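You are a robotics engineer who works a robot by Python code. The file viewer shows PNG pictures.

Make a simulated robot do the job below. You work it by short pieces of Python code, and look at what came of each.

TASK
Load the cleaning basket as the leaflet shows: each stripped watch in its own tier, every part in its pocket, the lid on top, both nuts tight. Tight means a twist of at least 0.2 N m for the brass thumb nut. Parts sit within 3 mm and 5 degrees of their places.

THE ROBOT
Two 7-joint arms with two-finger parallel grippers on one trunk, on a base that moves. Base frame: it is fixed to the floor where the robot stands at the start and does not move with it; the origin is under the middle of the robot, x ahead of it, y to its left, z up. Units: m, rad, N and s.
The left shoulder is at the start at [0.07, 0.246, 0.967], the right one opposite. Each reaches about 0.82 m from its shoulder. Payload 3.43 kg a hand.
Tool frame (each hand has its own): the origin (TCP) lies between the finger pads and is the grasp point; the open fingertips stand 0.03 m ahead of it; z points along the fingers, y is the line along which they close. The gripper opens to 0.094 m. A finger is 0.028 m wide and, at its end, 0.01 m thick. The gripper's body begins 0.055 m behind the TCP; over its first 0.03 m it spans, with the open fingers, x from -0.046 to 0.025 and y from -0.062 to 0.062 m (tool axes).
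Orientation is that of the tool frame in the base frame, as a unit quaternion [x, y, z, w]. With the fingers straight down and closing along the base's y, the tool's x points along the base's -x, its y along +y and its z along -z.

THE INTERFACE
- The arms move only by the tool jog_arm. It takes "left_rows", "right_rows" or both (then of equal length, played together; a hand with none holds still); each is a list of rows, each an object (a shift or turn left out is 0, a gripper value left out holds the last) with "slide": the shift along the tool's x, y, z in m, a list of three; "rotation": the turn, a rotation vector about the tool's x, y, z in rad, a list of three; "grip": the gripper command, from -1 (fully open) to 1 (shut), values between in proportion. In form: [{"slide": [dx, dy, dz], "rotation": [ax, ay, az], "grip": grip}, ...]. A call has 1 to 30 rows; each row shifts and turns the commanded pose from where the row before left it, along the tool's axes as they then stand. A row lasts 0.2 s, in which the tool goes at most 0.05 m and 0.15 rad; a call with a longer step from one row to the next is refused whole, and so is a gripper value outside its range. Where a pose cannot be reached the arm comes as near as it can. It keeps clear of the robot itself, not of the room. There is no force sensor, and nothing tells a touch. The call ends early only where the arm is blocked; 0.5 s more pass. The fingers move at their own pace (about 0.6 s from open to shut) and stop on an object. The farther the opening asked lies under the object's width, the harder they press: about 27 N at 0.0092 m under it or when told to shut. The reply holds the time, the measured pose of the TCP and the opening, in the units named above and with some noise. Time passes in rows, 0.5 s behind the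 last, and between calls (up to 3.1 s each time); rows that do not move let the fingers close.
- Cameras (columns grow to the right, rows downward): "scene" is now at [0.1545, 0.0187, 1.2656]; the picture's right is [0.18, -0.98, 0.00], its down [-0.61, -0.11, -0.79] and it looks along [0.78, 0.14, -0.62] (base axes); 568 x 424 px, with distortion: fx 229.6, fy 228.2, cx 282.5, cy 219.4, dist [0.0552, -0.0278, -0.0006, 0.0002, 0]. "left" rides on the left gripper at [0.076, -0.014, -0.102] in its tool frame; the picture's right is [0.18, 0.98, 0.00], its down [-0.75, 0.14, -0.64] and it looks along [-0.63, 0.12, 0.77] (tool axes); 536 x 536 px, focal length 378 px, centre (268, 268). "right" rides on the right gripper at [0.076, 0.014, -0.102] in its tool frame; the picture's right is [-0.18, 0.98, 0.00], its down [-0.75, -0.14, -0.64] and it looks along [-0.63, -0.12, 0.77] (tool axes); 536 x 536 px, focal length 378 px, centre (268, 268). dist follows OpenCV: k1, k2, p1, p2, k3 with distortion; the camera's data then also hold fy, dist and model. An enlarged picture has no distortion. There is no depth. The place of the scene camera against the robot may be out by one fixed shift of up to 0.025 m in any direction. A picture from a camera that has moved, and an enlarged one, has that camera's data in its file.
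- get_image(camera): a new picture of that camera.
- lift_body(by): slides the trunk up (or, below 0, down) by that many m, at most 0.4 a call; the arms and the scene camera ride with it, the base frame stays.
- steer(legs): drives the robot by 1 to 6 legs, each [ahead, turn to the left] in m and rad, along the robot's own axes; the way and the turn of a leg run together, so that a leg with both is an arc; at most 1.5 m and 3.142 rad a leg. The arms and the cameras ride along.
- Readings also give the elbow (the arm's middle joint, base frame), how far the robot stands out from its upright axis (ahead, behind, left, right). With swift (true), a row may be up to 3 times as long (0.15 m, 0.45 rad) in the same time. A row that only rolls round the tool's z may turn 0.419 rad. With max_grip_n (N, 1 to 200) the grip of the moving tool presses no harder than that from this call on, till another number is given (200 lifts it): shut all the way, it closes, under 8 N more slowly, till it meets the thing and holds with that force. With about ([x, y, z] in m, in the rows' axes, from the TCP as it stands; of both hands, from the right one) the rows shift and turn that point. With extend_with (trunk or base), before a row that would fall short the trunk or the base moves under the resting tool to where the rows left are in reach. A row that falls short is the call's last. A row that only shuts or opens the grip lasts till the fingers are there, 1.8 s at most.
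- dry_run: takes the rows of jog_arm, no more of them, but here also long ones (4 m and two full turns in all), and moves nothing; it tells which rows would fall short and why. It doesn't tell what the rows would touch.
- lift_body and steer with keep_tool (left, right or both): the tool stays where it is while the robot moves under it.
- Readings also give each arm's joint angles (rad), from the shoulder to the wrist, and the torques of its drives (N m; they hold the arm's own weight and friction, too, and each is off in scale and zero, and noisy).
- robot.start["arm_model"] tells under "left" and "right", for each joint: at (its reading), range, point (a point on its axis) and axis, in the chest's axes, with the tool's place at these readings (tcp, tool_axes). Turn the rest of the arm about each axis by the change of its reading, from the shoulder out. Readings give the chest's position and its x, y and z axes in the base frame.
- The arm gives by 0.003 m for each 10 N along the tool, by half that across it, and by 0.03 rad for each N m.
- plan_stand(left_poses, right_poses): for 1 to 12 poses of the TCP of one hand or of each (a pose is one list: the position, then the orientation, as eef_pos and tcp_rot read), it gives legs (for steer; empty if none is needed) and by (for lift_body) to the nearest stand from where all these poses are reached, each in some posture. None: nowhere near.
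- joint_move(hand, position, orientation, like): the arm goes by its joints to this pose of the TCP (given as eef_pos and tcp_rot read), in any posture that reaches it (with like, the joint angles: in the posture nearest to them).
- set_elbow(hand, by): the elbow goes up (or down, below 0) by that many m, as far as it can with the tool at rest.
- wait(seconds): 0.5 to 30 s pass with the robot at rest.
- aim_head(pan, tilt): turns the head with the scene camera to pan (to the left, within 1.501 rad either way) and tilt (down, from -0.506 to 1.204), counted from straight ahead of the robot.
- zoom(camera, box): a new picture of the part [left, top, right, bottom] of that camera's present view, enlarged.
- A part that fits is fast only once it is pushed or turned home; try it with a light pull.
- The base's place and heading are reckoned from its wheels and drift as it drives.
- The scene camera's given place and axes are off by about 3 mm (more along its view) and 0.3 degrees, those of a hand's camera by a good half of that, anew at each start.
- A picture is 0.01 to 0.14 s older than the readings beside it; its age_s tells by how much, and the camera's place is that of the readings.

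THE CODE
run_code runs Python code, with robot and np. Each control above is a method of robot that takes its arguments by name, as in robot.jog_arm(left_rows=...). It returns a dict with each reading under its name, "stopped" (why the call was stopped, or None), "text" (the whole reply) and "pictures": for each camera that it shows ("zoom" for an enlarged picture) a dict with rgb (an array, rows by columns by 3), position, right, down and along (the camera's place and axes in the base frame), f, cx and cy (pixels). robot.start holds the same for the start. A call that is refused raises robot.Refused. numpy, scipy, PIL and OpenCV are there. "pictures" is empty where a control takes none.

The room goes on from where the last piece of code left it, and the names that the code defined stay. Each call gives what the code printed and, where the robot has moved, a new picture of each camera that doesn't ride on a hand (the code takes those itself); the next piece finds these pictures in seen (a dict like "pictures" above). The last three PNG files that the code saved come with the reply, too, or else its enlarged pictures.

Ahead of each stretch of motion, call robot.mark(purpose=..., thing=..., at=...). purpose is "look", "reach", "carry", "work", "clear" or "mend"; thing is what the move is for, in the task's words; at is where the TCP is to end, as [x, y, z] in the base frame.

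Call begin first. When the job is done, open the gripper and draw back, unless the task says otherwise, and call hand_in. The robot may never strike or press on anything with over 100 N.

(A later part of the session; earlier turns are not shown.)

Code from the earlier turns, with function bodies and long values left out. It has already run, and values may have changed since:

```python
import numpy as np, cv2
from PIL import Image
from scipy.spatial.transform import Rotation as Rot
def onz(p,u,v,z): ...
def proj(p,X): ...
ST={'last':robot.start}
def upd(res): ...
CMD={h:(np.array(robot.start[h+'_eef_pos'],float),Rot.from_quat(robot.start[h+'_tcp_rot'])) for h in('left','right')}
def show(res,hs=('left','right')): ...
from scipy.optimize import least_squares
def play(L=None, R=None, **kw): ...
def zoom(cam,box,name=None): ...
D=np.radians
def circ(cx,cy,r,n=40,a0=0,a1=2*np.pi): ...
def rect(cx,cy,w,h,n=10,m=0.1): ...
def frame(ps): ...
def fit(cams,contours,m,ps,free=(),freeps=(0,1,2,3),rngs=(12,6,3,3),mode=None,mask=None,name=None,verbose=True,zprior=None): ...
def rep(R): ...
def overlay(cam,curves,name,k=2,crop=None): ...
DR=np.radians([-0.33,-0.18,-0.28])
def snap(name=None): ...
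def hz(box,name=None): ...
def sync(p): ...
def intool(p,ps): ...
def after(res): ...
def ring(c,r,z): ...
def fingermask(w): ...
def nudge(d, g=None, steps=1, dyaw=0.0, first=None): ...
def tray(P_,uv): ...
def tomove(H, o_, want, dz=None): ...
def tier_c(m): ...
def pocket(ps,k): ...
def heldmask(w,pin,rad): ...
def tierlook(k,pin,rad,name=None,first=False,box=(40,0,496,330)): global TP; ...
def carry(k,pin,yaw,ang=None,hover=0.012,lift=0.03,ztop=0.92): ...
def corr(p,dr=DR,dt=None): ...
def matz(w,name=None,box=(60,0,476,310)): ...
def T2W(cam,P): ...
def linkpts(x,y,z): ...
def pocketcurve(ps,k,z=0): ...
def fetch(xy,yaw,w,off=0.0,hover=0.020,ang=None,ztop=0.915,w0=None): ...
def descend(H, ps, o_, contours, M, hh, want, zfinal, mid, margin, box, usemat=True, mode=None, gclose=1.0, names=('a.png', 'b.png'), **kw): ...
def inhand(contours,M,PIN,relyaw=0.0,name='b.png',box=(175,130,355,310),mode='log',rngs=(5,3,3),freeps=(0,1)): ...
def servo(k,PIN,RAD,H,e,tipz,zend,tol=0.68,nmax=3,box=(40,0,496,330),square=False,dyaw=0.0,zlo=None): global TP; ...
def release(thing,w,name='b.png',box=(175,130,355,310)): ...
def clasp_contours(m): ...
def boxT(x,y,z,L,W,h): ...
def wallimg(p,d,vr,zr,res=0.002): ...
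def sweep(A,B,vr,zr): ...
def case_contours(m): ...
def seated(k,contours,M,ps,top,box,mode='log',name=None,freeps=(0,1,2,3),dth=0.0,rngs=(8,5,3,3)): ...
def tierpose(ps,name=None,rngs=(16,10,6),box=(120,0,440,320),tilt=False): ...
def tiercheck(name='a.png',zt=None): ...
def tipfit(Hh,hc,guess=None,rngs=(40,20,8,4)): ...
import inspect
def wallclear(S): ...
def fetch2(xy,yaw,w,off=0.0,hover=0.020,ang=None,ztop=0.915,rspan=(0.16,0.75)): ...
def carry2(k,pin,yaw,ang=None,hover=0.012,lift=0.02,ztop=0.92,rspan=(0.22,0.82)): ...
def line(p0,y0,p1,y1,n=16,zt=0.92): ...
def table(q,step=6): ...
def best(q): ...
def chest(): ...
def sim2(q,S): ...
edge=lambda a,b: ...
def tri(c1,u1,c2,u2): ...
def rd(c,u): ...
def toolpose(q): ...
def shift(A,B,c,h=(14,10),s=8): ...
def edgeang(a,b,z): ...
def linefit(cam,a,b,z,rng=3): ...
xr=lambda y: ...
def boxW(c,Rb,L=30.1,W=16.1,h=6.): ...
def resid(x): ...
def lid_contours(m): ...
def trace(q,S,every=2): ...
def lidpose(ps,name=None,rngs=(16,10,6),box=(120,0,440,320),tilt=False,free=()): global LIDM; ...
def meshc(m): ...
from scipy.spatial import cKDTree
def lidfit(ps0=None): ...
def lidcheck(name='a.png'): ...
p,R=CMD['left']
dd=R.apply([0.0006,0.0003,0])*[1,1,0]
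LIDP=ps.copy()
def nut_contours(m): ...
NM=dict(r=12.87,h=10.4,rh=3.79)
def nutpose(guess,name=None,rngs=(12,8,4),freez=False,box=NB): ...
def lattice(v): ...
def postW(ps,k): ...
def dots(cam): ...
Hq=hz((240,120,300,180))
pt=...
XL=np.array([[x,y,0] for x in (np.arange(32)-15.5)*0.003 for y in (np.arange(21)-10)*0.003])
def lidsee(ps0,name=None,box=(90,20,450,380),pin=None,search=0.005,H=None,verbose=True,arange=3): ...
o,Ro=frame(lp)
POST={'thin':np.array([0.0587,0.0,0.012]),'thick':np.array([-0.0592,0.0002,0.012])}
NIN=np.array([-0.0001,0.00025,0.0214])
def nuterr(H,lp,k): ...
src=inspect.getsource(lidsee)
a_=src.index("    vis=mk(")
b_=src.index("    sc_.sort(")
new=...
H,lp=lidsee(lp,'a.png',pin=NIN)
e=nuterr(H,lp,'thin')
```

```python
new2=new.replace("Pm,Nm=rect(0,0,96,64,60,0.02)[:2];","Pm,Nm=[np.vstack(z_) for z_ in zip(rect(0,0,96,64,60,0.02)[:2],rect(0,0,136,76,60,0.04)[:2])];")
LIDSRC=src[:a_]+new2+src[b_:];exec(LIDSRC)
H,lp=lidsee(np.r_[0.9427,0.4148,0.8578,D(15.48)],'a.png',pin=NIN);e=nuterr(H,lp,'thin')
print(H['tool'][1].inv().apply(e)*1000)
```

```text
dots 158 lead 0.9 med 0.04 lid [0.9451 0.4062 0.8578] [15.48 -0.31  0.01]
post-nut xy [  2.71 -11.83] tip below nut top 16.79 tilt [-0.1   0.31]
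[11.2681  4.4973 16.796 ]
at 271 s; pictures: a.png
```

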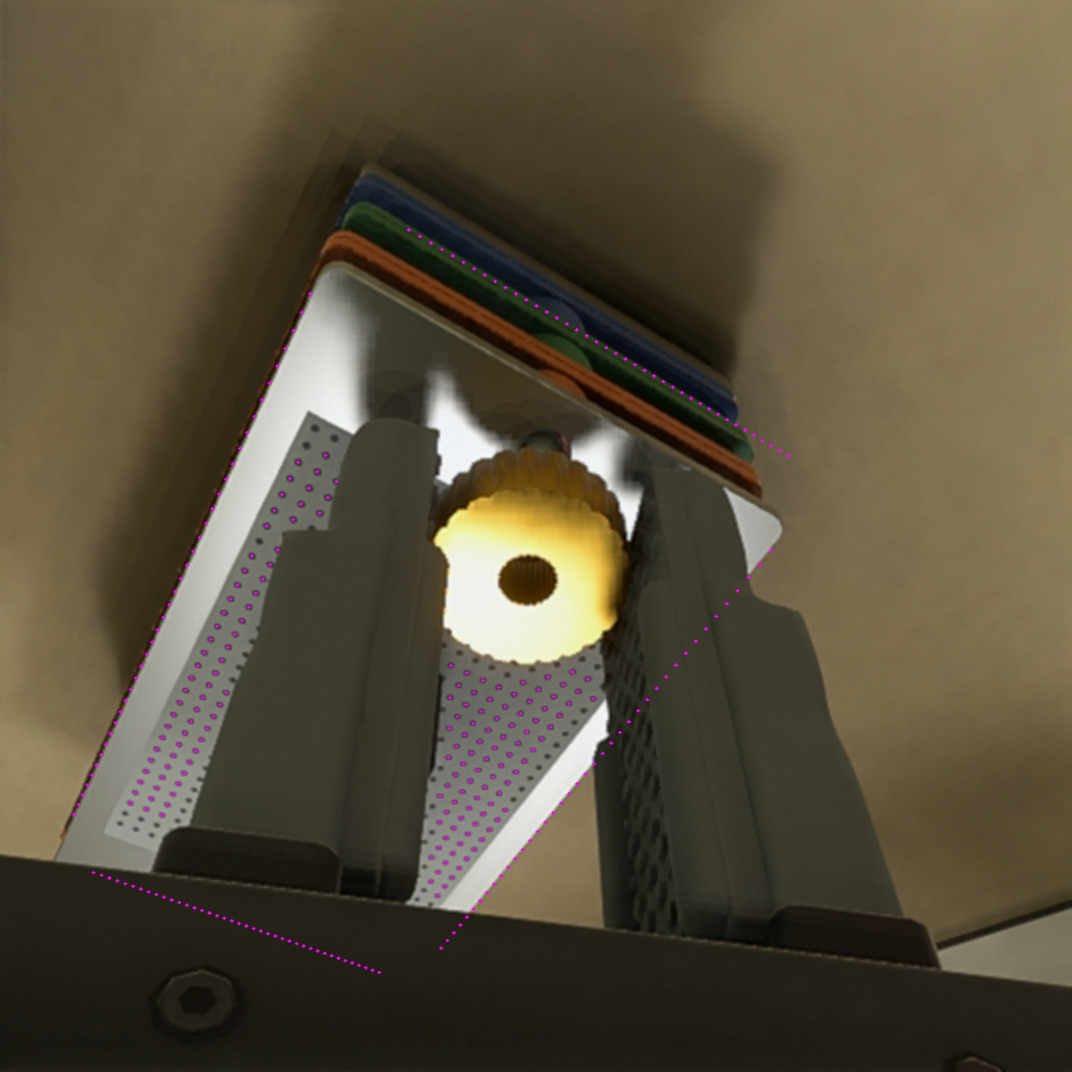

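```python
new3=new.replace("Pm,Nm=rect(0,0,96,64,60,0.02)[:2];","Pm,Nm=[np.vstack(z_) for z_ in zip(*[s_[:2] for s_ in (seg((-48,-32),(48,-32),(0,-1),40,.02),seg((-48,32),(48,32),(0,1),40,.02),seg((-68,-38),(68,-38),(0,-1),40,.04),seg((-68,38),(68,38),(0,1),40,.04),seg((48,-32),(48,32),(1,0),120,.01),seg((-48,-32),(-48,32),(-1,0),120,.01))])];").replace("-0.1*np.linalg","-0.4*np.linalg").replace("np.minimum(g_[v],0.3).sum()/0.3","np.clip((g_[v]-0.04)/0.12,0,1).sum()")
LIDSRC=src[:a_]+new3+src[b_:];exec(LIDSRC)
H,lp=lidsee(np.r_[0.9427,0.4148,0.8578,D(15.48)],'a.png',pin=NIN,search=0.003);e=nuterr(H,lp,'thin')
print(H['tool'][1].inv().apply(e)*1000)
```

```text
dots 162 lead 0.0 med 0.04 lid [0.9443 0.4091 0.8578] [15.49 -0.31  0.01]
post-nut xy [ 1.91 -8.94] tip below nut top 16.79 tilt [-0.1   0.31]
[ 8.4445  3.4884 16.7921]
at 271 s; pictures: a.png
```

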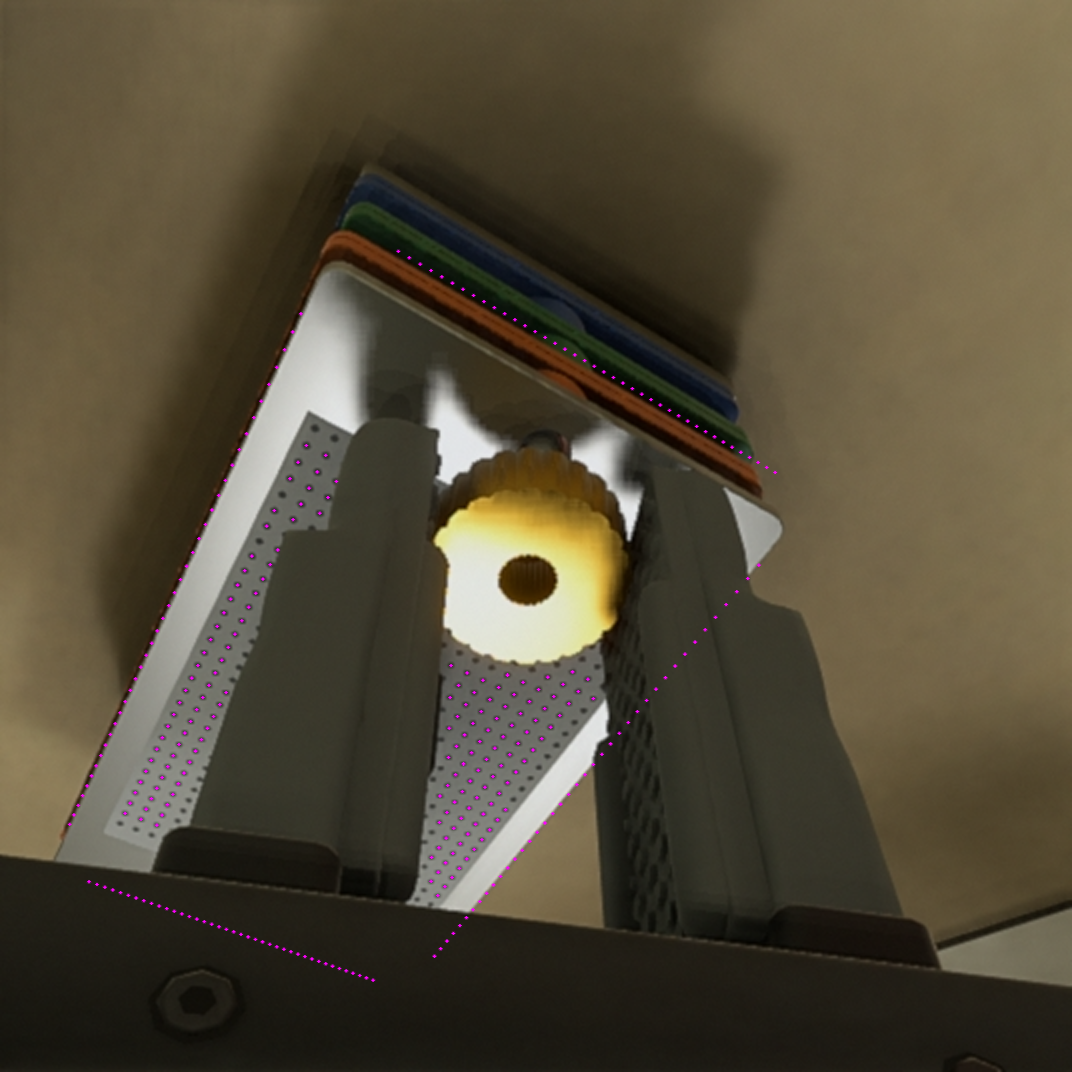

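```python
new4='''    sc_=[(-np.linalg.norm((o2+R2@[i*0.003,j*0.003,0])[:2]-ps0[:2])*1000,i,j) for i in(-1,0,1) for j in(-1,0,1)]
'''
LIDSRC=src[:a_]+new4+src[b_:];exec(LIDSRC)
H,lp=lidsee(np.r_[0.9427,0.4148,0.8578,D(15.48)],None,pin=NIN);e=nuterr(H,lp,'thin')
if np.linalg.norm(e[:2]-[0.0003,-0.0032])<0.0008:
    sync(H);nudge(np.r_[e[:2],-0.0008],steps=1)
    H,lp=lidsee(lp,'a.png',pin=NIN);e=nuterr(H,lp,'thin')
```

```text
dots 165 lead 2.9 med 0.04 lid [0.9427 0.4148 0.8578] [15.49 -0.31  0.01]
post-nut xy [ 0.31 -3.16] tip below nut top 16.79 tilt [-0.1   0.31]
t 271.4 stopped None
left [0.9578, 0.358, 0.9078] ypr [124.97   0.05   0.1 ] w 0.0251 q [1.944, 0.532, -0.813, 1.41, 1.14, -0.906, 1.566]
 torq [10.54, -5.6, -5.24, -5.44, 0.11, 0.08, -0.07]
dots 174 lead 2.5 med 0.04 lid [0.9427 0.4146 0.8586] [15.48 -0.16 -0.01]
post-nut xy [-0.26  0.02] tip below nut top 16.16 tilt [-0.04  0.16]
at 271 s; pictures: scene, a.png
```

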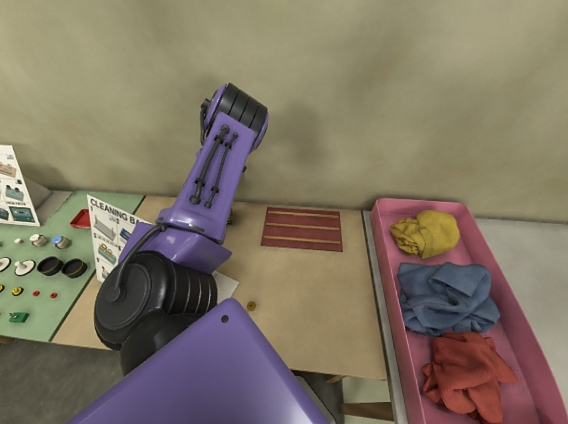

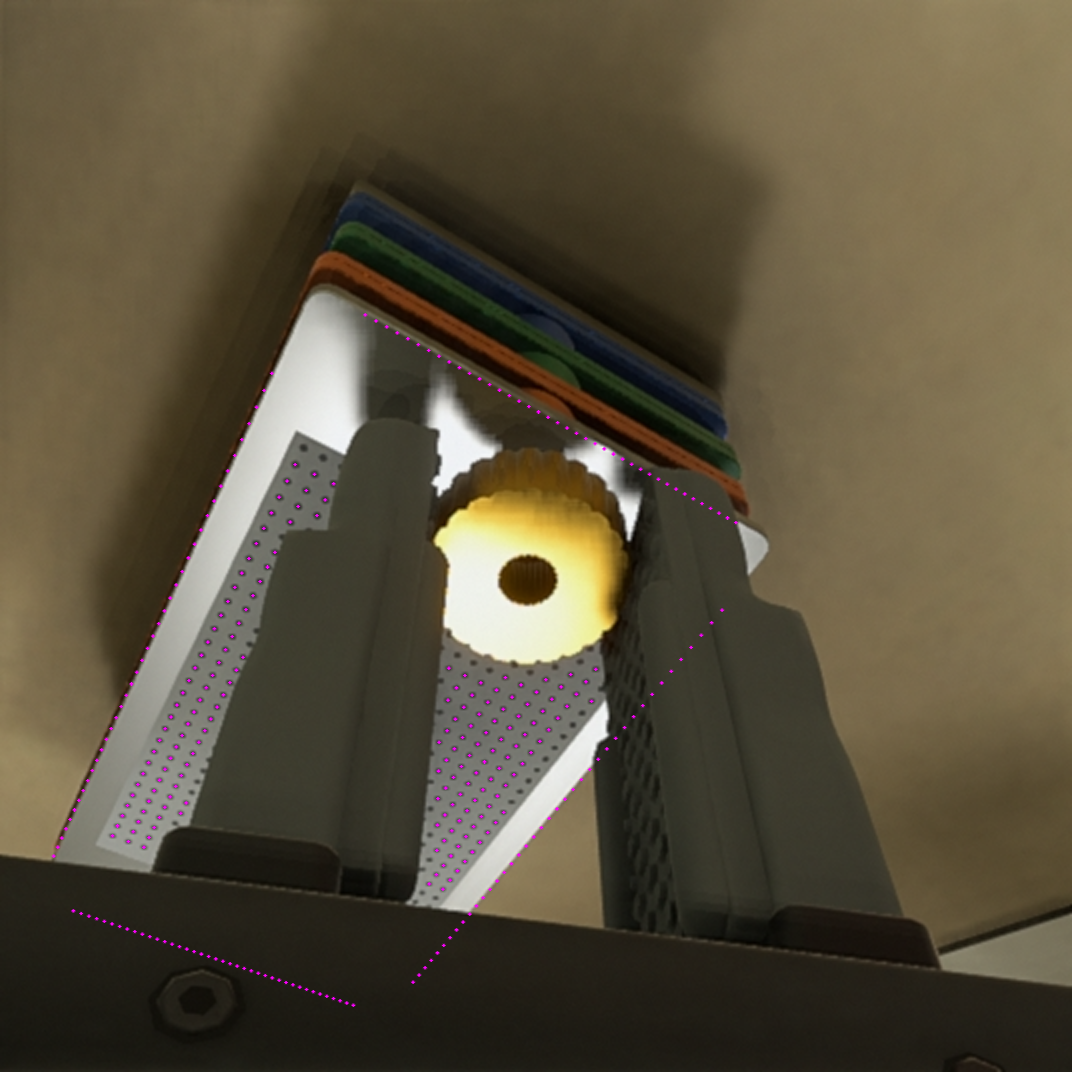

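```python
def torq(n=8):
    T=np.array([robot.get_image(camera='left')['left_joint torques'] for i in range(n)]);print('torque',T.mean(0).round(3),'sd',T.std(0).round(3));return T.mean(0)
T0=torq()
sync(H);p,R=CMD['left'];dd=np.r_[e[:2]*0.7,0]
after(play([(p+dd+[0,0,-z],R,None) for z in (0.002,0.004,0.006,0.008)]))
H,lp=lidsee(lp,None,pin=NIN);e=nuterr(H,lp,'thin');T1=torq()
H,Hz,pn2,o_=nutpose(H['tool'][0]-[0,0,NIN[2]],'a.png',rngs=(6,4),freez=True,box=(190,120,350,280))
```

```text
Traceback (most recent call last):
  File "code199", line 3, in <module>
    T0=torq()
  File "code199", line 2, in torq
    T=np.array([robot.get_image(camera='left')['left_joint torques'] for i in range(n)]);print('torque',T.mean(0).round(3),'sd',T.std(0).round(3));return T.mean(0)
                ~~~~~~~~~~~~~~~~~~~~~~~~~~~~~~^^^^^^^^^^^^^^^^^^^^^^
KeyError: 'left_joint torques'
at 271 s; pictures: none, as the robot has not moved
```

```python
r=robot.get_image(camera='left');print(r.keys());print(r['text'][:600])
print(ST['last']['text'])
```

```text
dict_keys(['stopped', 'text', 'taken', 'pictures'])
taken
time: 271.4
left_eef_pos: [0.9578, 0.358, 0.9078]
left_tcp_rot: [0.887, -0.462, 0.0, 0.001]
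left_width: 0.0251
left_joint angles: [1.944, 0.532, -0.813, 1.41, 1.14, -0.906, 1.566]
left_joint torques: [10.54, -5.6, -5.24, -5.44, 0.11, 0.08, -0.07]
left_elbow: [0.7811, 0.1817, 1.3236]
right_eef_pos: [0.4227, -0.3659, 1.4377]
right_tcp_rot: [0.589, 0.808, 0.004, 0.001]
right_width: 0.0939
right_joint angles: [2.955, 0.778, 0.948, 1.637, 1.415, 2.62, -2.869]
right_joint torques: [6.46, -7.03, 3.21, -4.62, 0.07, 0.1, -0.07]
right_elbow: [0.1242, -0.3738, 1.468]
left joints allow a turn about the tool's z of: [5.585, -1.396]
trunk travel left (down, up): [-0.834, 0.006]
robot x, y, heading: [0.2886, 0.047, -0.658]
stands out: [0.439, 0.272, 0.711, 0.512]
chest position: [0.2884, 0.0455, 1.2551]
chest axes: [[0.7898, -0.6133, -0.0002], [0.6133, 0.7898, -0.0002], [0.0002, 0.0001, 1.0]]
head pan, tilt: [0.848, 0.901]
at 271 s; pictures: none, as the robot has not moved
```

```python
sync(H);p,R=CMD['left'];dd=np.r_[e[:2]*0.7,0]
after(play([(p+dd+[0,0,-z],R,None) for z in (0.002,0.004,0.006,0.008)]))
H,lp=lidsee(lp,None,pin=NIN);e=nuterr(H,lp,'thin')
H,Hz,pn2,o_=nutpose(H['tool'][0]-[0,0,NIN[2]],'a.png',rngs=(6,4),freez=True,box=(190,120,350,280))
```

```text
t 272.7 stopped None
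left [0.9556, 0.3583, 0.8986] ypr [124.97   0.     0.26] w 0.0251 q [1.927, 0.541, -0.798, 1.4, 1.14, -0.894, 1.559]
 torq [9.84, -5.64, -4.84, -6.62, 0.18, -0.07, 0.05] elbow [0.7775, 0.1871, 1.3184] leaflet clear [0.23 0.23 0.26 0.25 0.26 0.27]
dots 178 lead 1.4 med 0.04 lid [0.9435 0.4146 0.858 ] [15.42 -0.19 -0.04]
post-nut xy [3.53 0.36] tip below nut top 8.24 tilt [-0.03  0.23]
fit pos [0.9557 0.3576 0.8784] ang [0.] n 55 med 0.33 inl 0.85 {}
nut in tool [-0.04  0.19 21.25] tool [0.956  0.3578 0.8997] [125.1   -0.03   0.23]
at 273 s; pictures: scene, a.png
```

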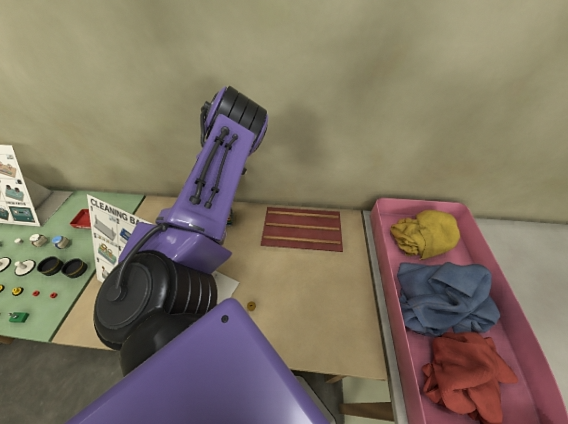

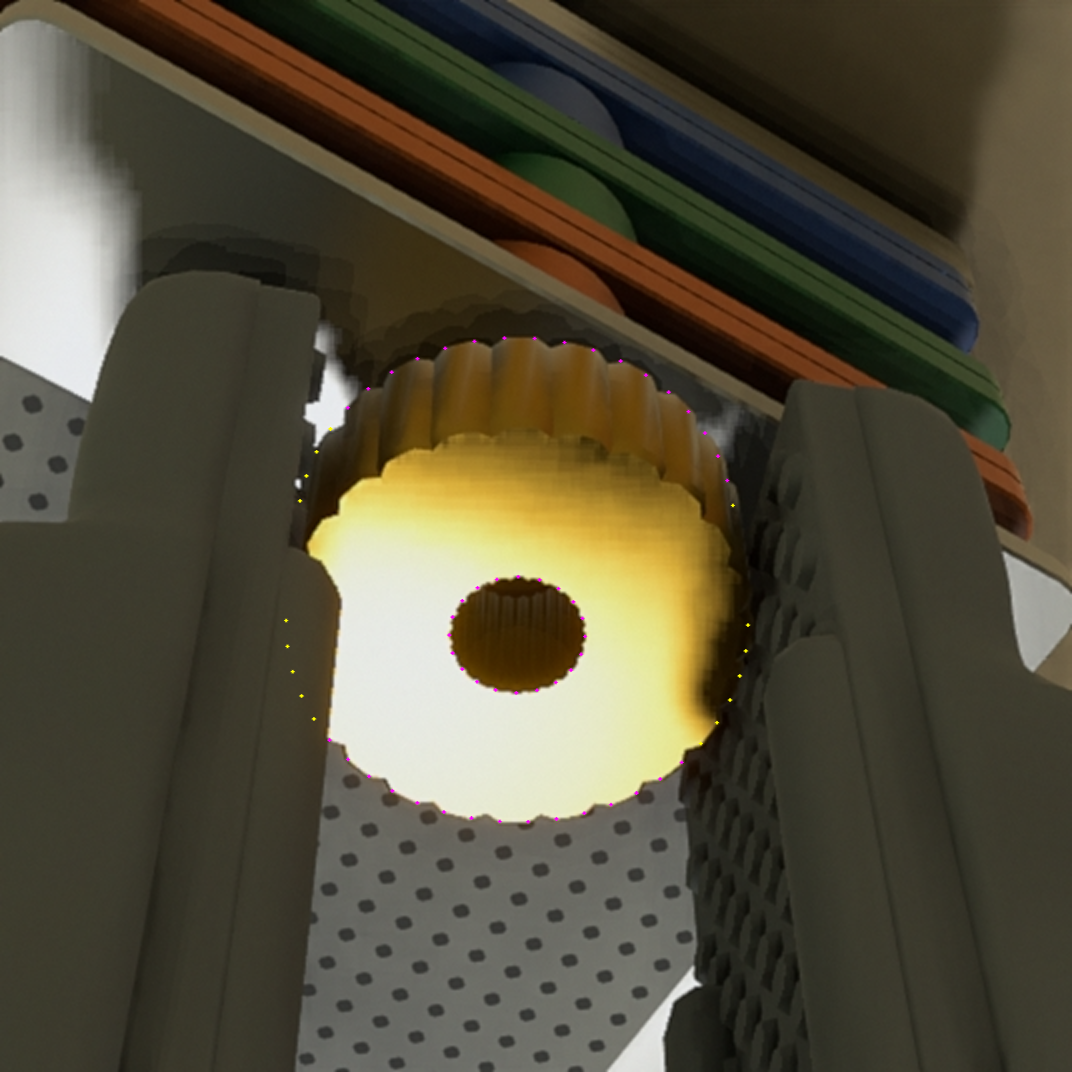

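```python
def onpost(k,lp,name=None,arange=3,H=None):
    H=snap() if H is None else H;t,R=H['tool'];Ro=frame(np.r_[lp[:4]])[1];c=t+R.apply(NIN);p0=np.r_[(c-Ro@POST[k])[:2],lp[2:4]]
    H,lp=lidsee(p0,name,pin=NIN,H=H,arange=arange);return H,lp,nuterr(H,lp,k)
H,lp,e=onpost('thin',lp)
p,R=CMD['left'];dd=np.r_[e[:2]*0.6,0]
after(play([(p+dd+[0,0,-z],R,None) for z in (0.0015,0.003,0.0045)]))
H,lp,e=onpost('thin',lp)
H,Hz,pn2,o_=nutpose(H['tool'][0]-[0,0,NIN[2]],'a.png',rngs=(6,4),freez=True,box=(190,120,350,280))
```

```text
dots 186 lead 1.7 med 0.04 lid [0.9407 0.4138 0.8581] [15.43 -0.2  -0.04]
post-nut xy [ 0.65 -0.44] tip below nut top 8.21 tilt [-0.03  0.23]
t 273.6 stopped None
left [0.9567, 0.3583, 0.8959] ypr [124.97  -0.1    0.31] w 0.0251 q [1.913, 0.548, -0.789, 1.386, 1.138, -0.895, 1.564]
 torq [11.01, -5.8, -5.14, -7.29, 0.38, 0.44, -0.01] elbow [0.7825, 0.1873, 1.3139] leaflet clear [0.23 0.23 0.26 0.24 0.26 0.27]
dots 178 lead 1.0 med 0.04 lid [0.9419 0.4143 0.857 ] [15.61 -0.15 -0.02]
post-nut xy [ 0.76 -0.81] tip below nut top 4.75 tilt [-0.12  0.28]
fit pos [0.9569 0.3587 0.8738] ang [0.] n 55 med 0.40 inl 0.82 {}
nut in tool [-0.24  0.27 21.31] tool [0.9574 0.3587 0.8951] [125.05  -0.12   0.28]
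at 274 s; pictures: scene, a.png
```

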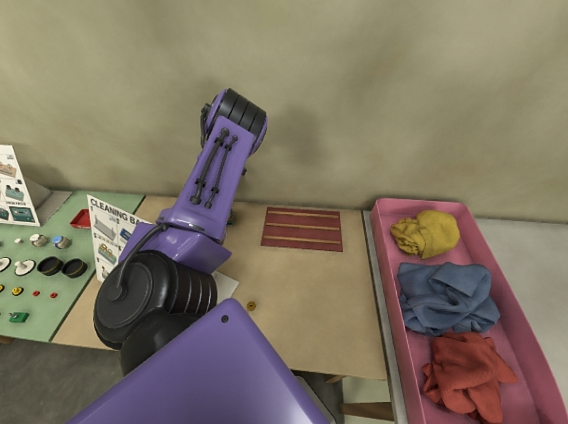

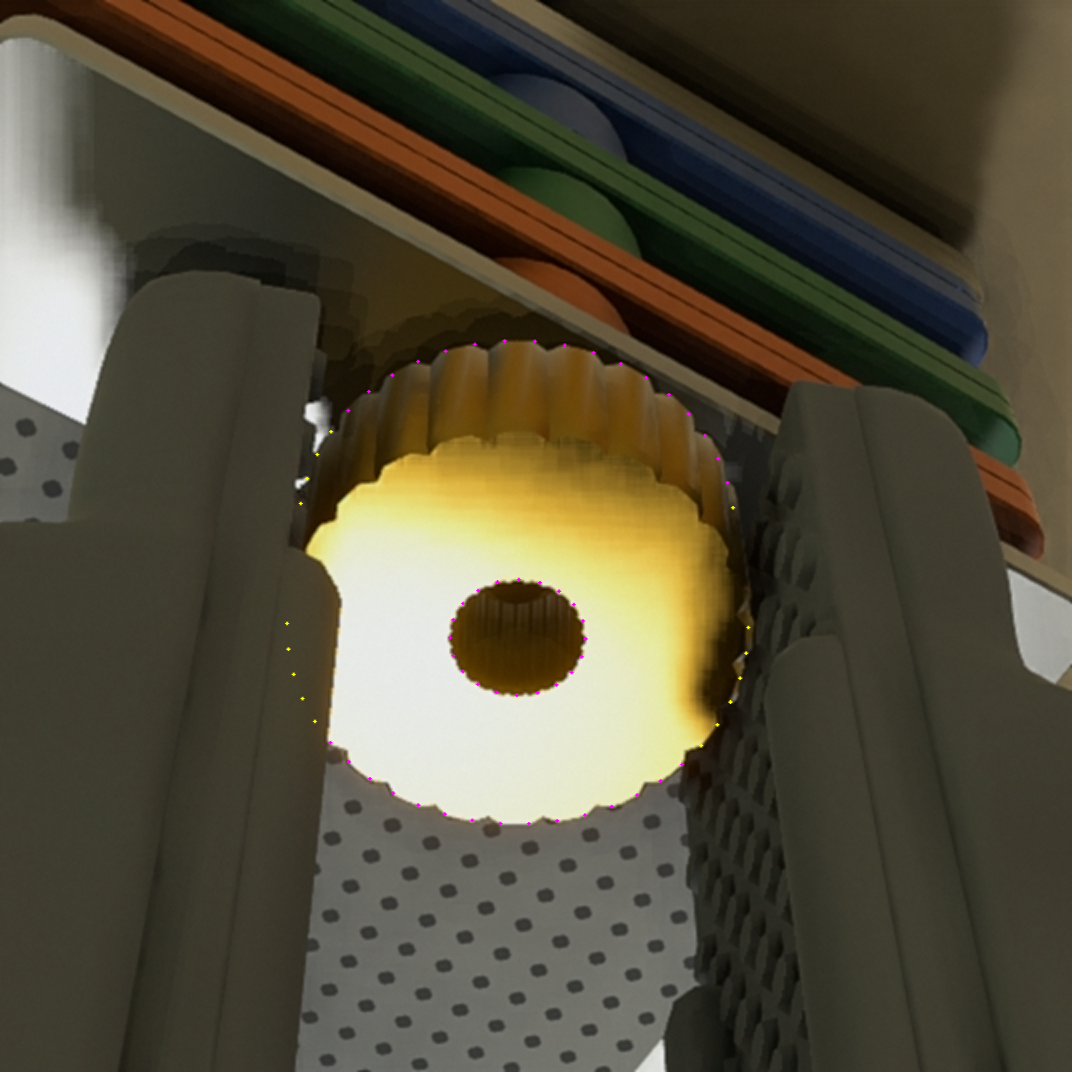

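```python
Hq=hz((250,198,286,234));im=Hq['rgb'].astype(float);Image.fromarray((255*np.clip(im/110,0,1)**0.8).astype(np.uint8)).resize((1072,1072),Image.BICUBIC).save('a.png')
H,lp,e=onpost('thin',lp,'b.png')
print(proj(Hq,ring(postW(lp,'thin'),0.002,postW(lp,'thin')[2]))[::8].round()*2)
```

```text
dots 181 lead 1.0 med 0.04 lid [0.9419 0.4143 0.857 ] [15.61 -0.15 -0.02]
post-nut xy [ 0.76 -0.81] tip below nut top 4.74 tilt [-0.12  0.28]
[[402. 126.]
 [356. 232.]
 [416. 330.]
 [540. 356.]
 [646. 292.]
 [660. 180.]
 [574.  98.]
 [444. 100.]]
at 274 s; pictures: a.png, b.png
```

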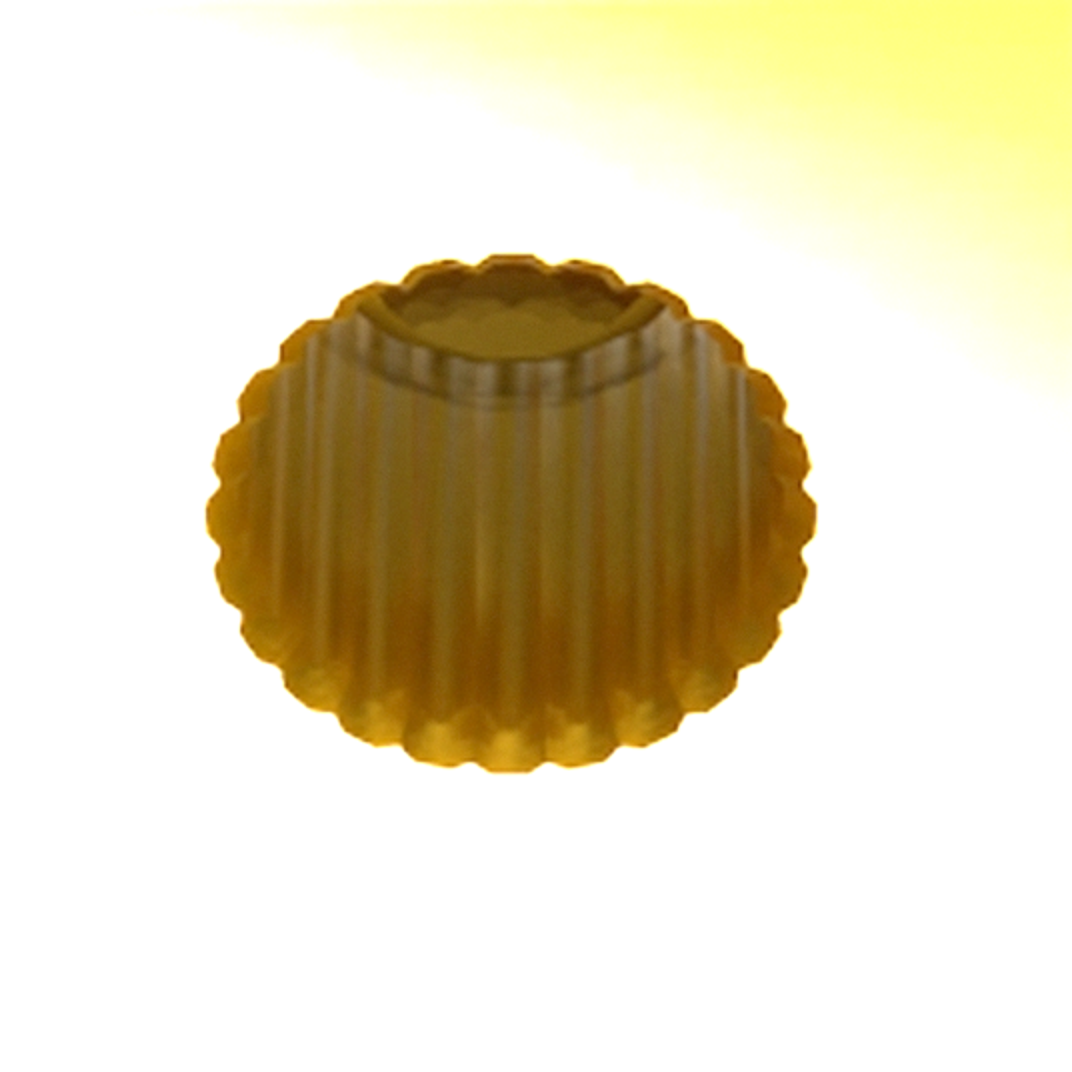

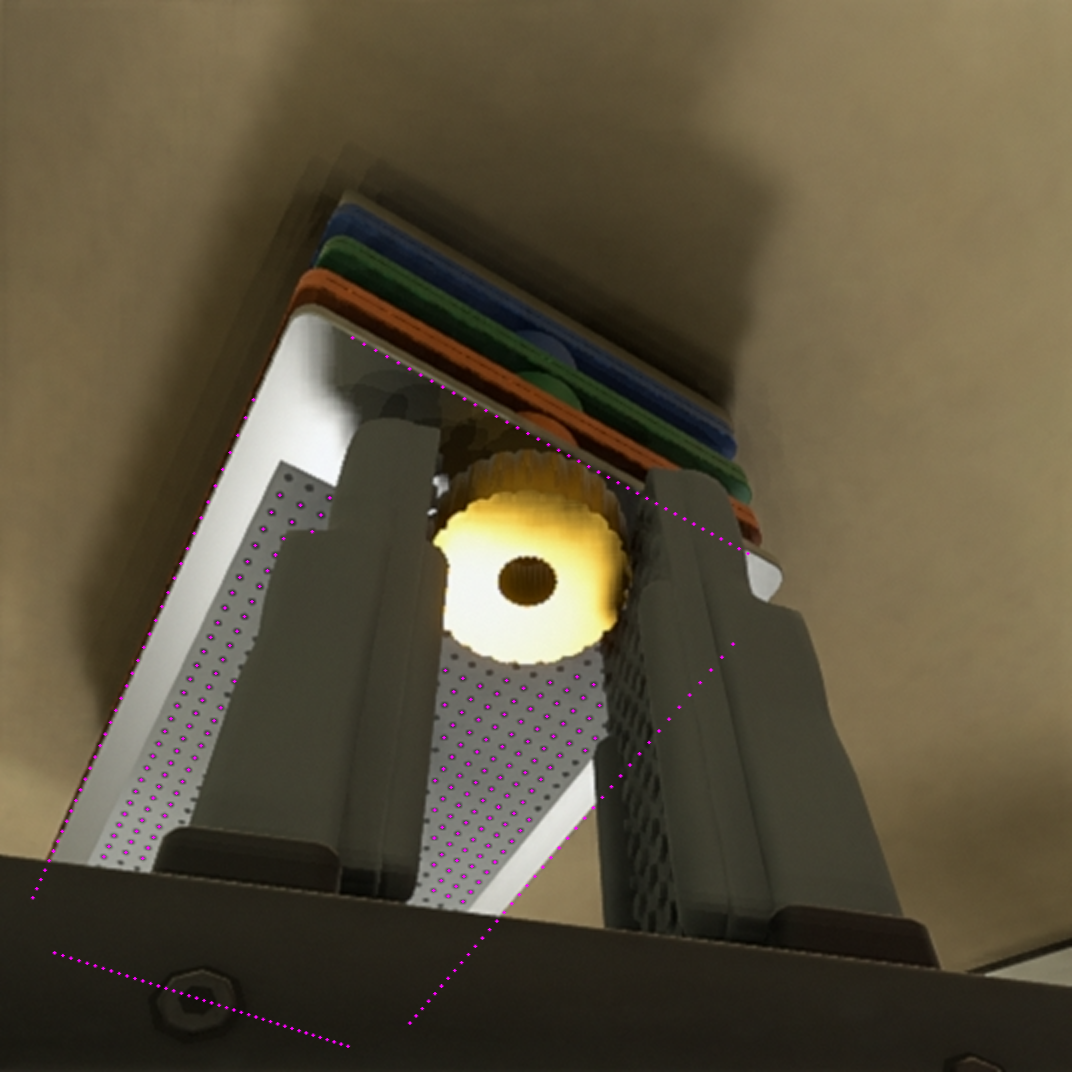

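```python
p,R=CMD['left'];dd=np.r_[e[:2]*0.9,0]
after(play([(p+dd+[0,0,-z],R,None) for z in (0.0005,0.002)]))
H,lp,e=onpost('thin',lp)
H,Hz,pn2,o_=nutpose(H['tool'][0]-[0,0,NIN[2]],None,rngs=(6,4),freez=True,box=(190,120,350,280))
Hq=hz((250,198,286,234));im=Hq['rgb'].astype(float);Image.fromarray((255*np.clip(im/110,0,1)**0.8).astype(np.uint8)).save('a.png')
```

```text
t 274.3 stopped None
left [0.9566, 0.3582, 0.8959] ypr [124.97  -0.05   0.15] w 0.0251 q [1.909, 0.55, -0.787, 1.382, 1.138, -0.894, 1.566]
 torq [9.66, -5.05, -2.94, -6.8, 0.41, 0.18, 0.03] elbow [0.7796, 0.1906, 1.312] leaflet clear [0.23 0.23 0.26 0.24 0.26 0.27]
dots 181 lead 1.0 med 0.04 lid [0.942  0.4144 0.857 ] [15.61 -0.14 -0.02]
post-nut xy [ 0.77 -0.79] tip below nut top 4.75 tilt [-0.13  0.2 ]
fit pos [0.9569 0.3587 0.8738] ang [0.] n 55 med 0.39 inl 0.82 {}
nut in tool [-0.25  0.27 21.32] tool [0.9574 0.3587 0.8951] [125.05  -0.13   0.2 ]
at 274 s; pictures: scene, a.png
```

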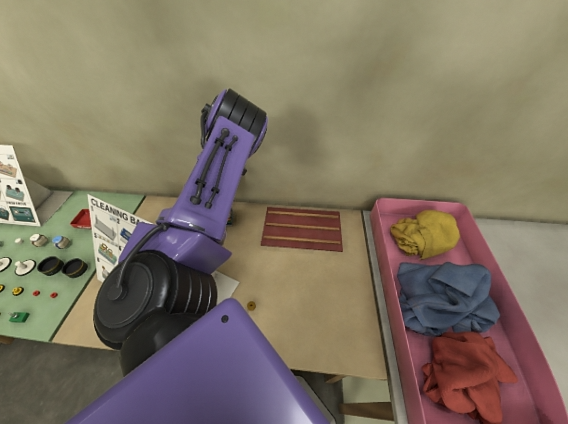

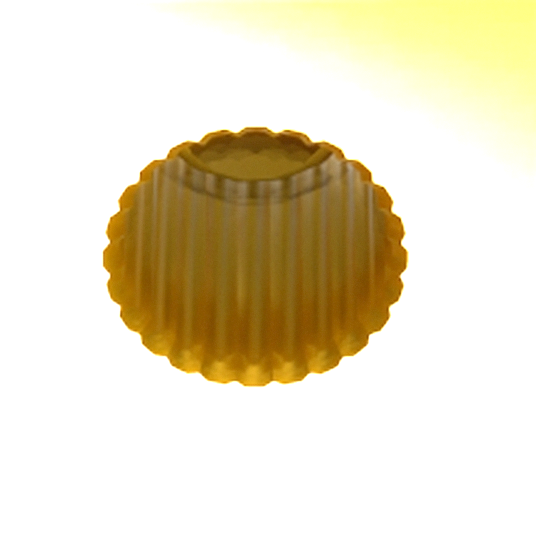

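```python
import inspect
H,lp_,e=onpost('thin',lp,'a.png')
print(lp_, H['tool'][0], rep(H['tool'][1]))
print(CMD['left'][0]-H['tool'][0])
import PIL.Image as I
I.fromarray(H['rgb']).resize((1072,1072),I.LANCZOS).save('b.png')
print(POST, NIN, DR)
```

```text
dots 183 lead 1.0 med 0.04 lid [0.942  0.4144 0.857 ] [15.6  -0.14 -0.02]
post-nut xy [ 0.77 -0.79] tip below nut top 4.75 tilt [-0.13  0.2 ]
[ 0.942   0.4144  0.857   0.2724 -0.0024 -0.0003] [0.9574 0.3587 0.8951] [125.05  -0.13   0.2 ]
[ 0.0025 -0.0015 -0.0014]
{'thin': array([0.0587, 0.    , 0.012 ]), 'thick': array([-0.0592,  0.0002,  0.012 ])} [-0.0001  0.0003  0.0214] [-0.0058 -0.0031 -0.0049]
at 274 s; pictures: a.png, b.png
```

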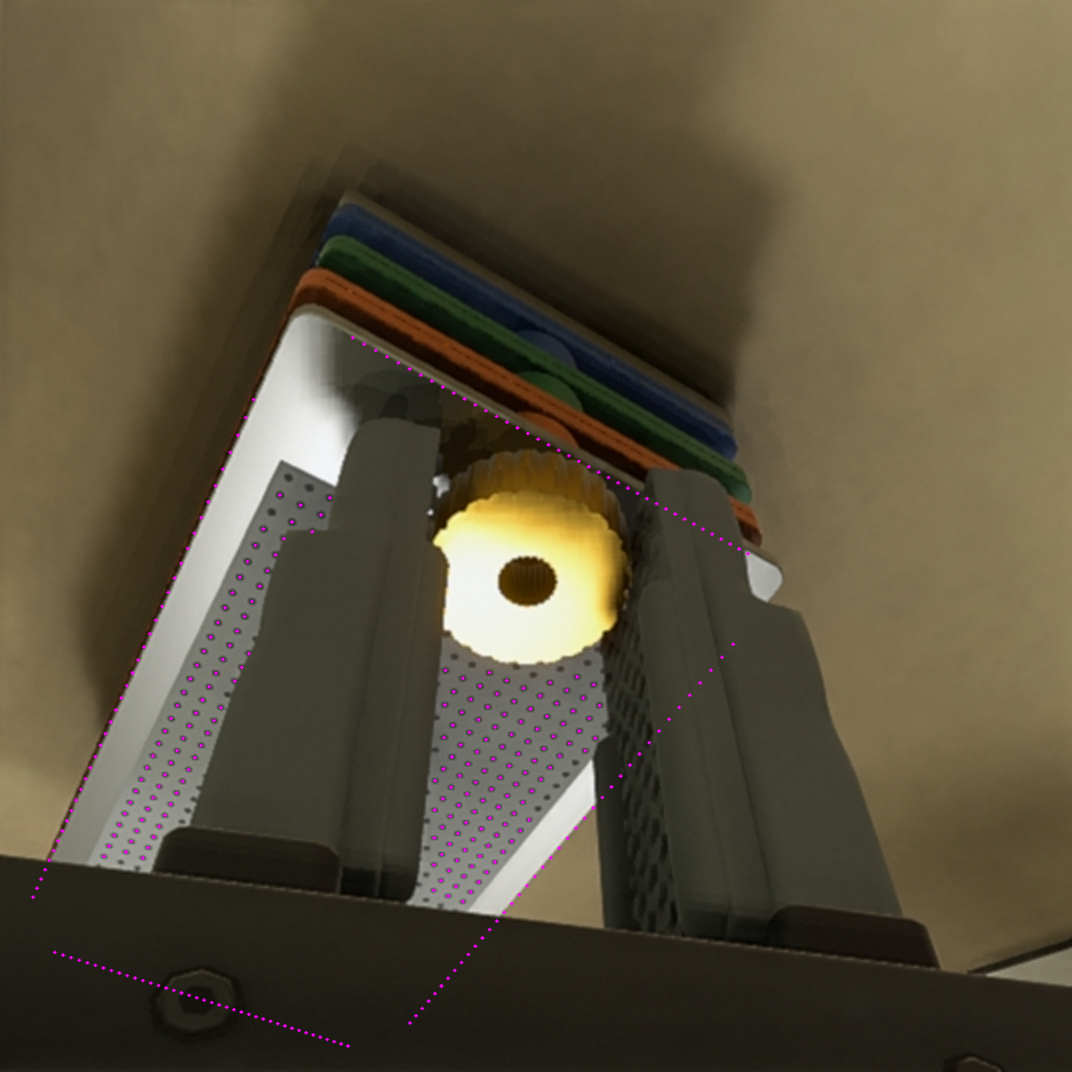

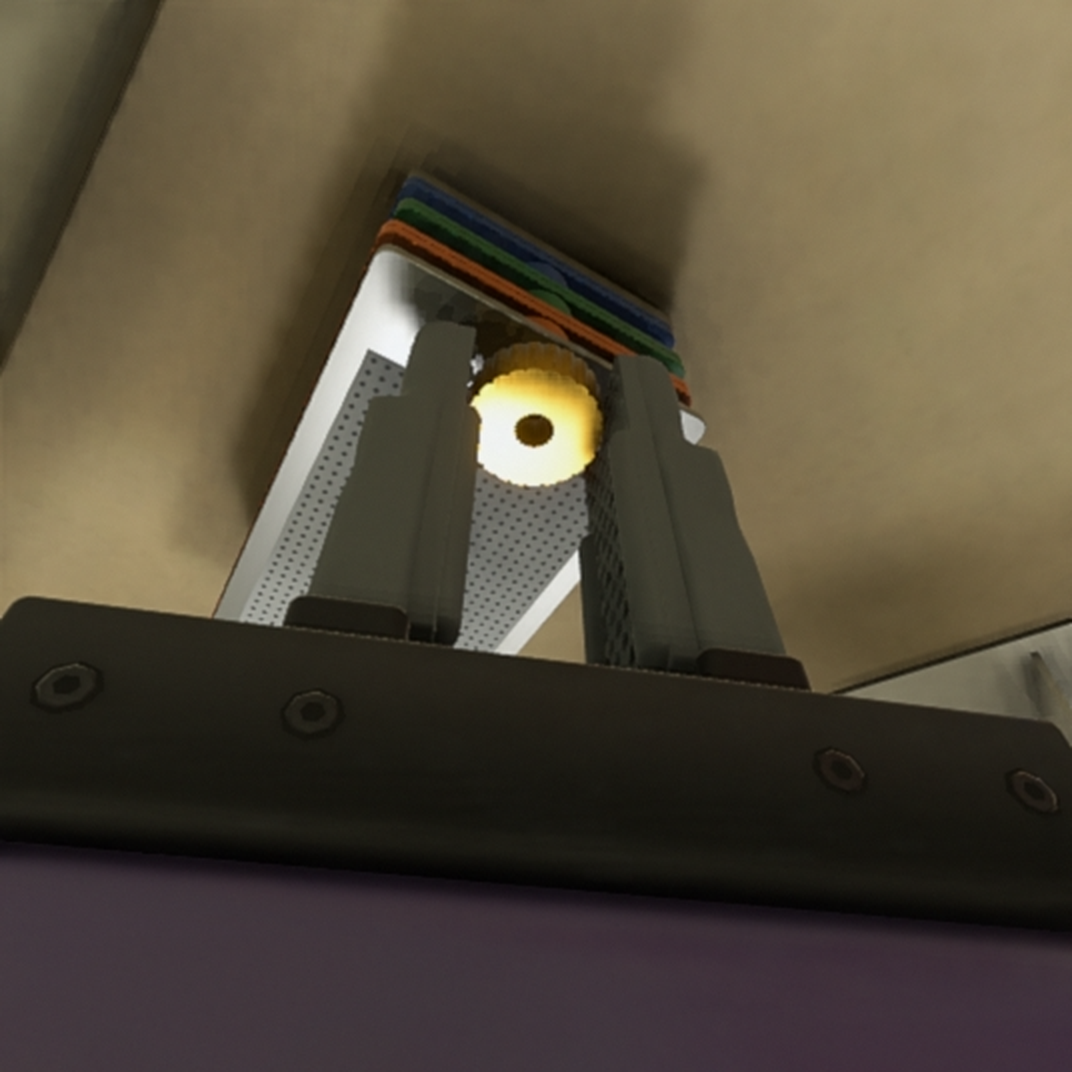

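```python
AB=np.array([0,0.001,0.0])
def roll(deg,pre=None,rate=0.3,g=None,ab=AB,post=None,dry=False,**kw):
    # deg>0: clockwise seen from above; pre: base-frame shift made in the first row
    p,R=CMD['left'];rows=[];a=np.radians(deg)
    if pre is not None:
        rows.append({'slide':[float(x) for x in R.inv().apply(pre)]});p=p+np.array(pre)
    n=max(1,int(np.ceil(abs(a)/rate+0.9)));w=np.ones(n)
    if n>2: w[0]=0.55;w[-1]=0.55
    w=w/w.sum()*a
    for x in w: rows.append({'rotation':[0,0,float(x)]})
    if g is not None: rows[0]['grip']=float(g)
    R1=R*Rot.from_rotvec([0,0,a]);p1=p+R.apply(ab)-R1.apply(ab)
    if post is not None:
        rows.append({'slide':[float(x) for x in R1.inv().apply(post)]});p1=p1+np.array(post)
    S=[(p,R*Rot.from_rotvec([0,0,a*k]),None) for k in np.linspace(0,1,25)]
    wc=wallclear(S);print('wall',wc,'rows',len(rows),'end yaw',rep(R1))
    if dry or wc<0.005: return rows
    res=upd(robot.jog_arm(left_rows=rows,about=[float(x) for x in ab],**kw));CMD['left']=(p1,R1)
    show(res,('left',));print(' torq',res['left_joint torques'])
    if res['stopped']: print(res['text'])
    return res
robot.mark(purpose='work',thing='brass thumb nut',at=[0.9574,0.3587,0.894])
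res=roll(110,pre=[-0.00077,0.00079,0])
H,lp1,e=onpost('thin',lp,'a.png',arange=6)
print(H['tool'][0],CMD['left'][0]-H['tool'][0])
```

```text
wall 0.0119 rows 9 end yaw [15.12  0.16 -0.02]
t 276.6 stopped None
left [0.9586, 0.3572, 0.8962] ypr [15.4  -0.26  0.2 ] w 0.0251 q [2.079, 0.693, -0.667, 1.395, 0.707, -0.742, -0.192]
 torq [9.11, -6.85, 0.78, -3.41, 0.25, -0.69, -0.02]
dots 225 lead 0.9 med 0.03 lid [0.9406 0.4127 0.8575] [15.53  0.03  0.17]
post-nut xy [-0.97 -0.68] tip below nut top 4.34 tilt [-0.42  0.18]
[0.9572 0.3564 0.8951] [ 0.0014  0.     -0.0014]
at 277 s; pictures: scene, a.png
```

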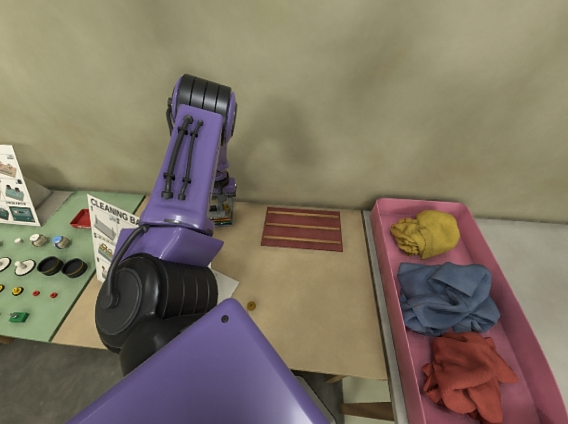

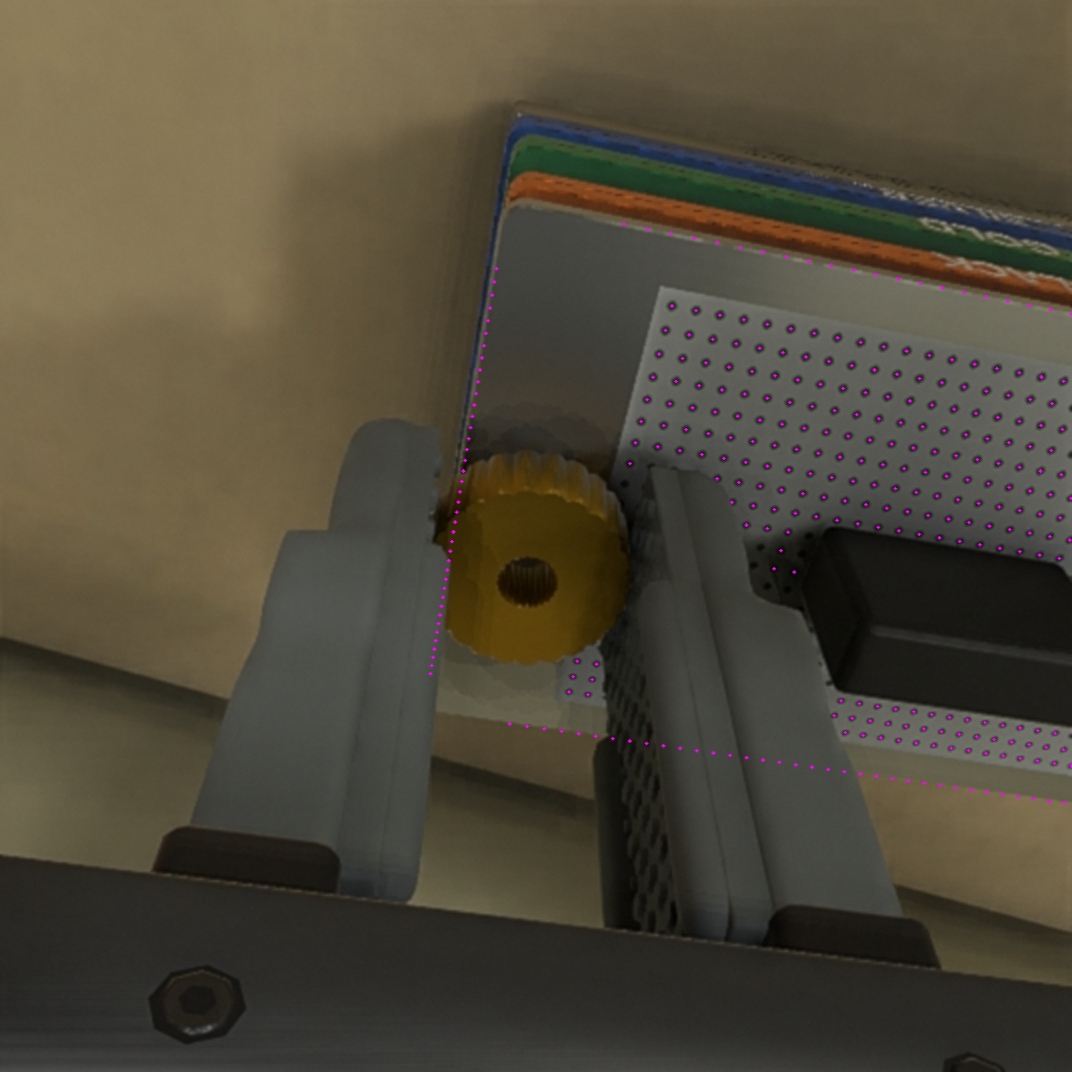

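```python
AB=np.array([0.0005,0.0005,0])
res=roll(146,pre=[-0.0003,0.0003,-0.0006],ab=AB)
H,lp1,e=onpost('thin',lp1,'a.png',arange=8)
print(H['tool'][0],CMD['left'][0]-H['tool'][0],res["left joints allow a turn about the tool's z of"])
```

```text
wall 0.0134 rows 11 end yaw [-130.88   -0.14   -0.07]
t 279.3 stopped None
left [0.9564, 0.3573, 0.8944] ypr [-130.71    0.16    0.2 ] w 0.0251 q [2.416, 1.023, -0.503, 1.4, -0.234, -0.721, -2.168]
 torq [6.36, -9.51, 2.75, -2.65, 0.21, -0.41, -0.02]
dots 264 lead 1.7 med 0.03 lid [0.9396 0.4147 0.8576] [15.55 -0.   -0.18]
post-nut xy [0.25 0.75] tip below nut top 3.89 tilt [0.1  0.34]
[0.9548 0.3577 0.8951] [ 0.0021 -0.0007 -0.002 ] [1.222, -5.934]
at 279 s; pictures: scene, a.png
```

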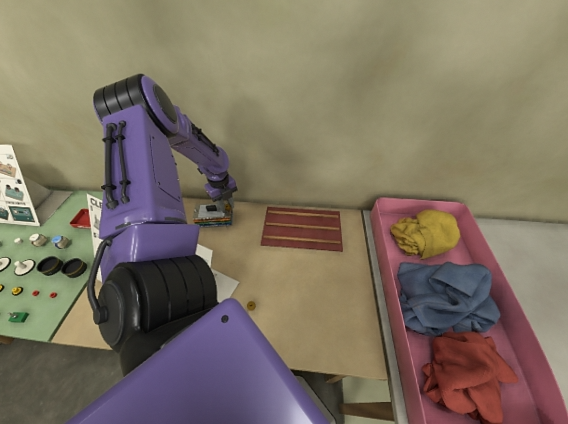

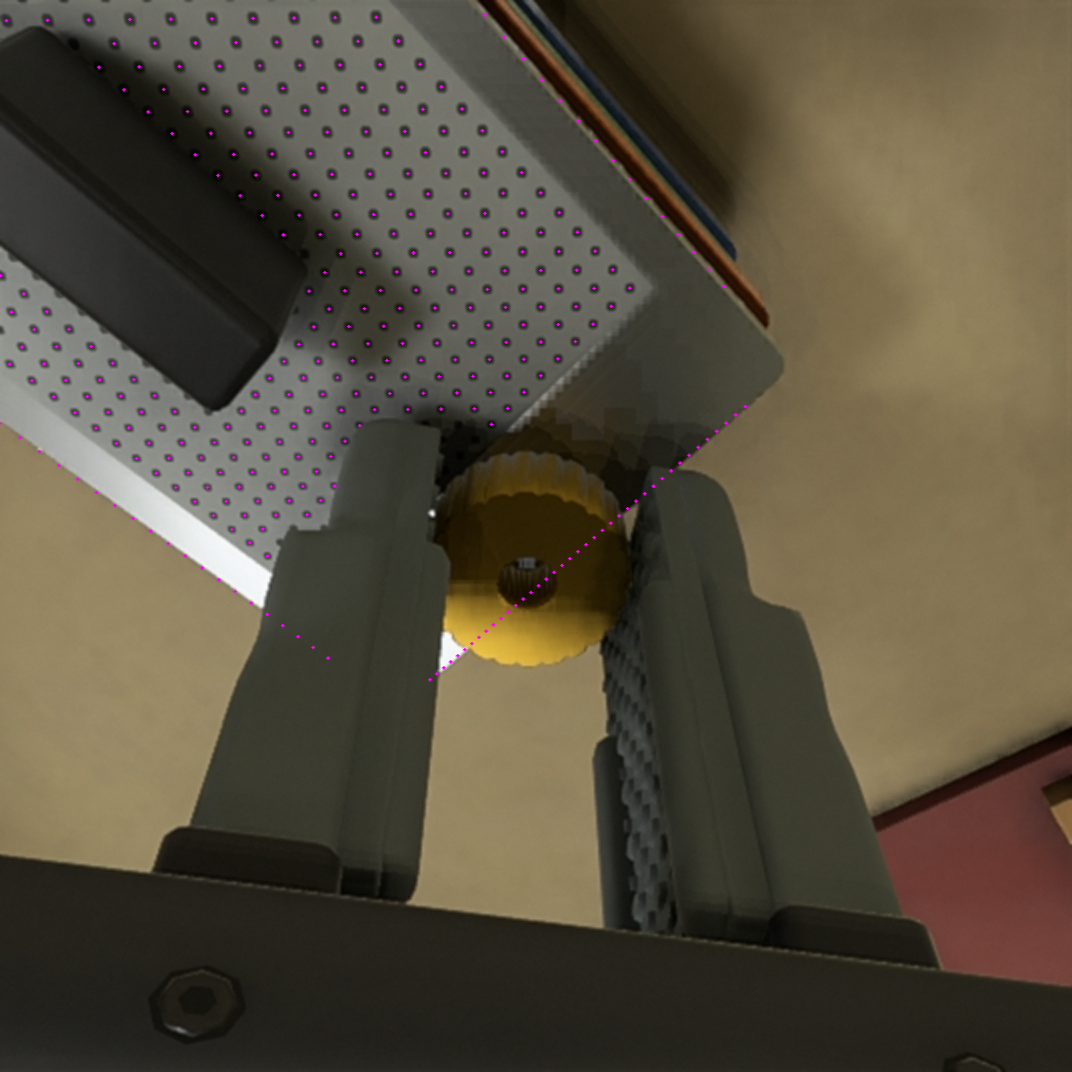

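```python
Hz=hz([215,140,335,260],'a.png')
z=zoom('scene',[190,185,245,235],'b.png')
print(NM if not callable(NM) else '')
```

```text
{'r': 12.87, 'h': 10.4, 'rh': 3.79}
at 279 s; pictures: a.png, b.png
```

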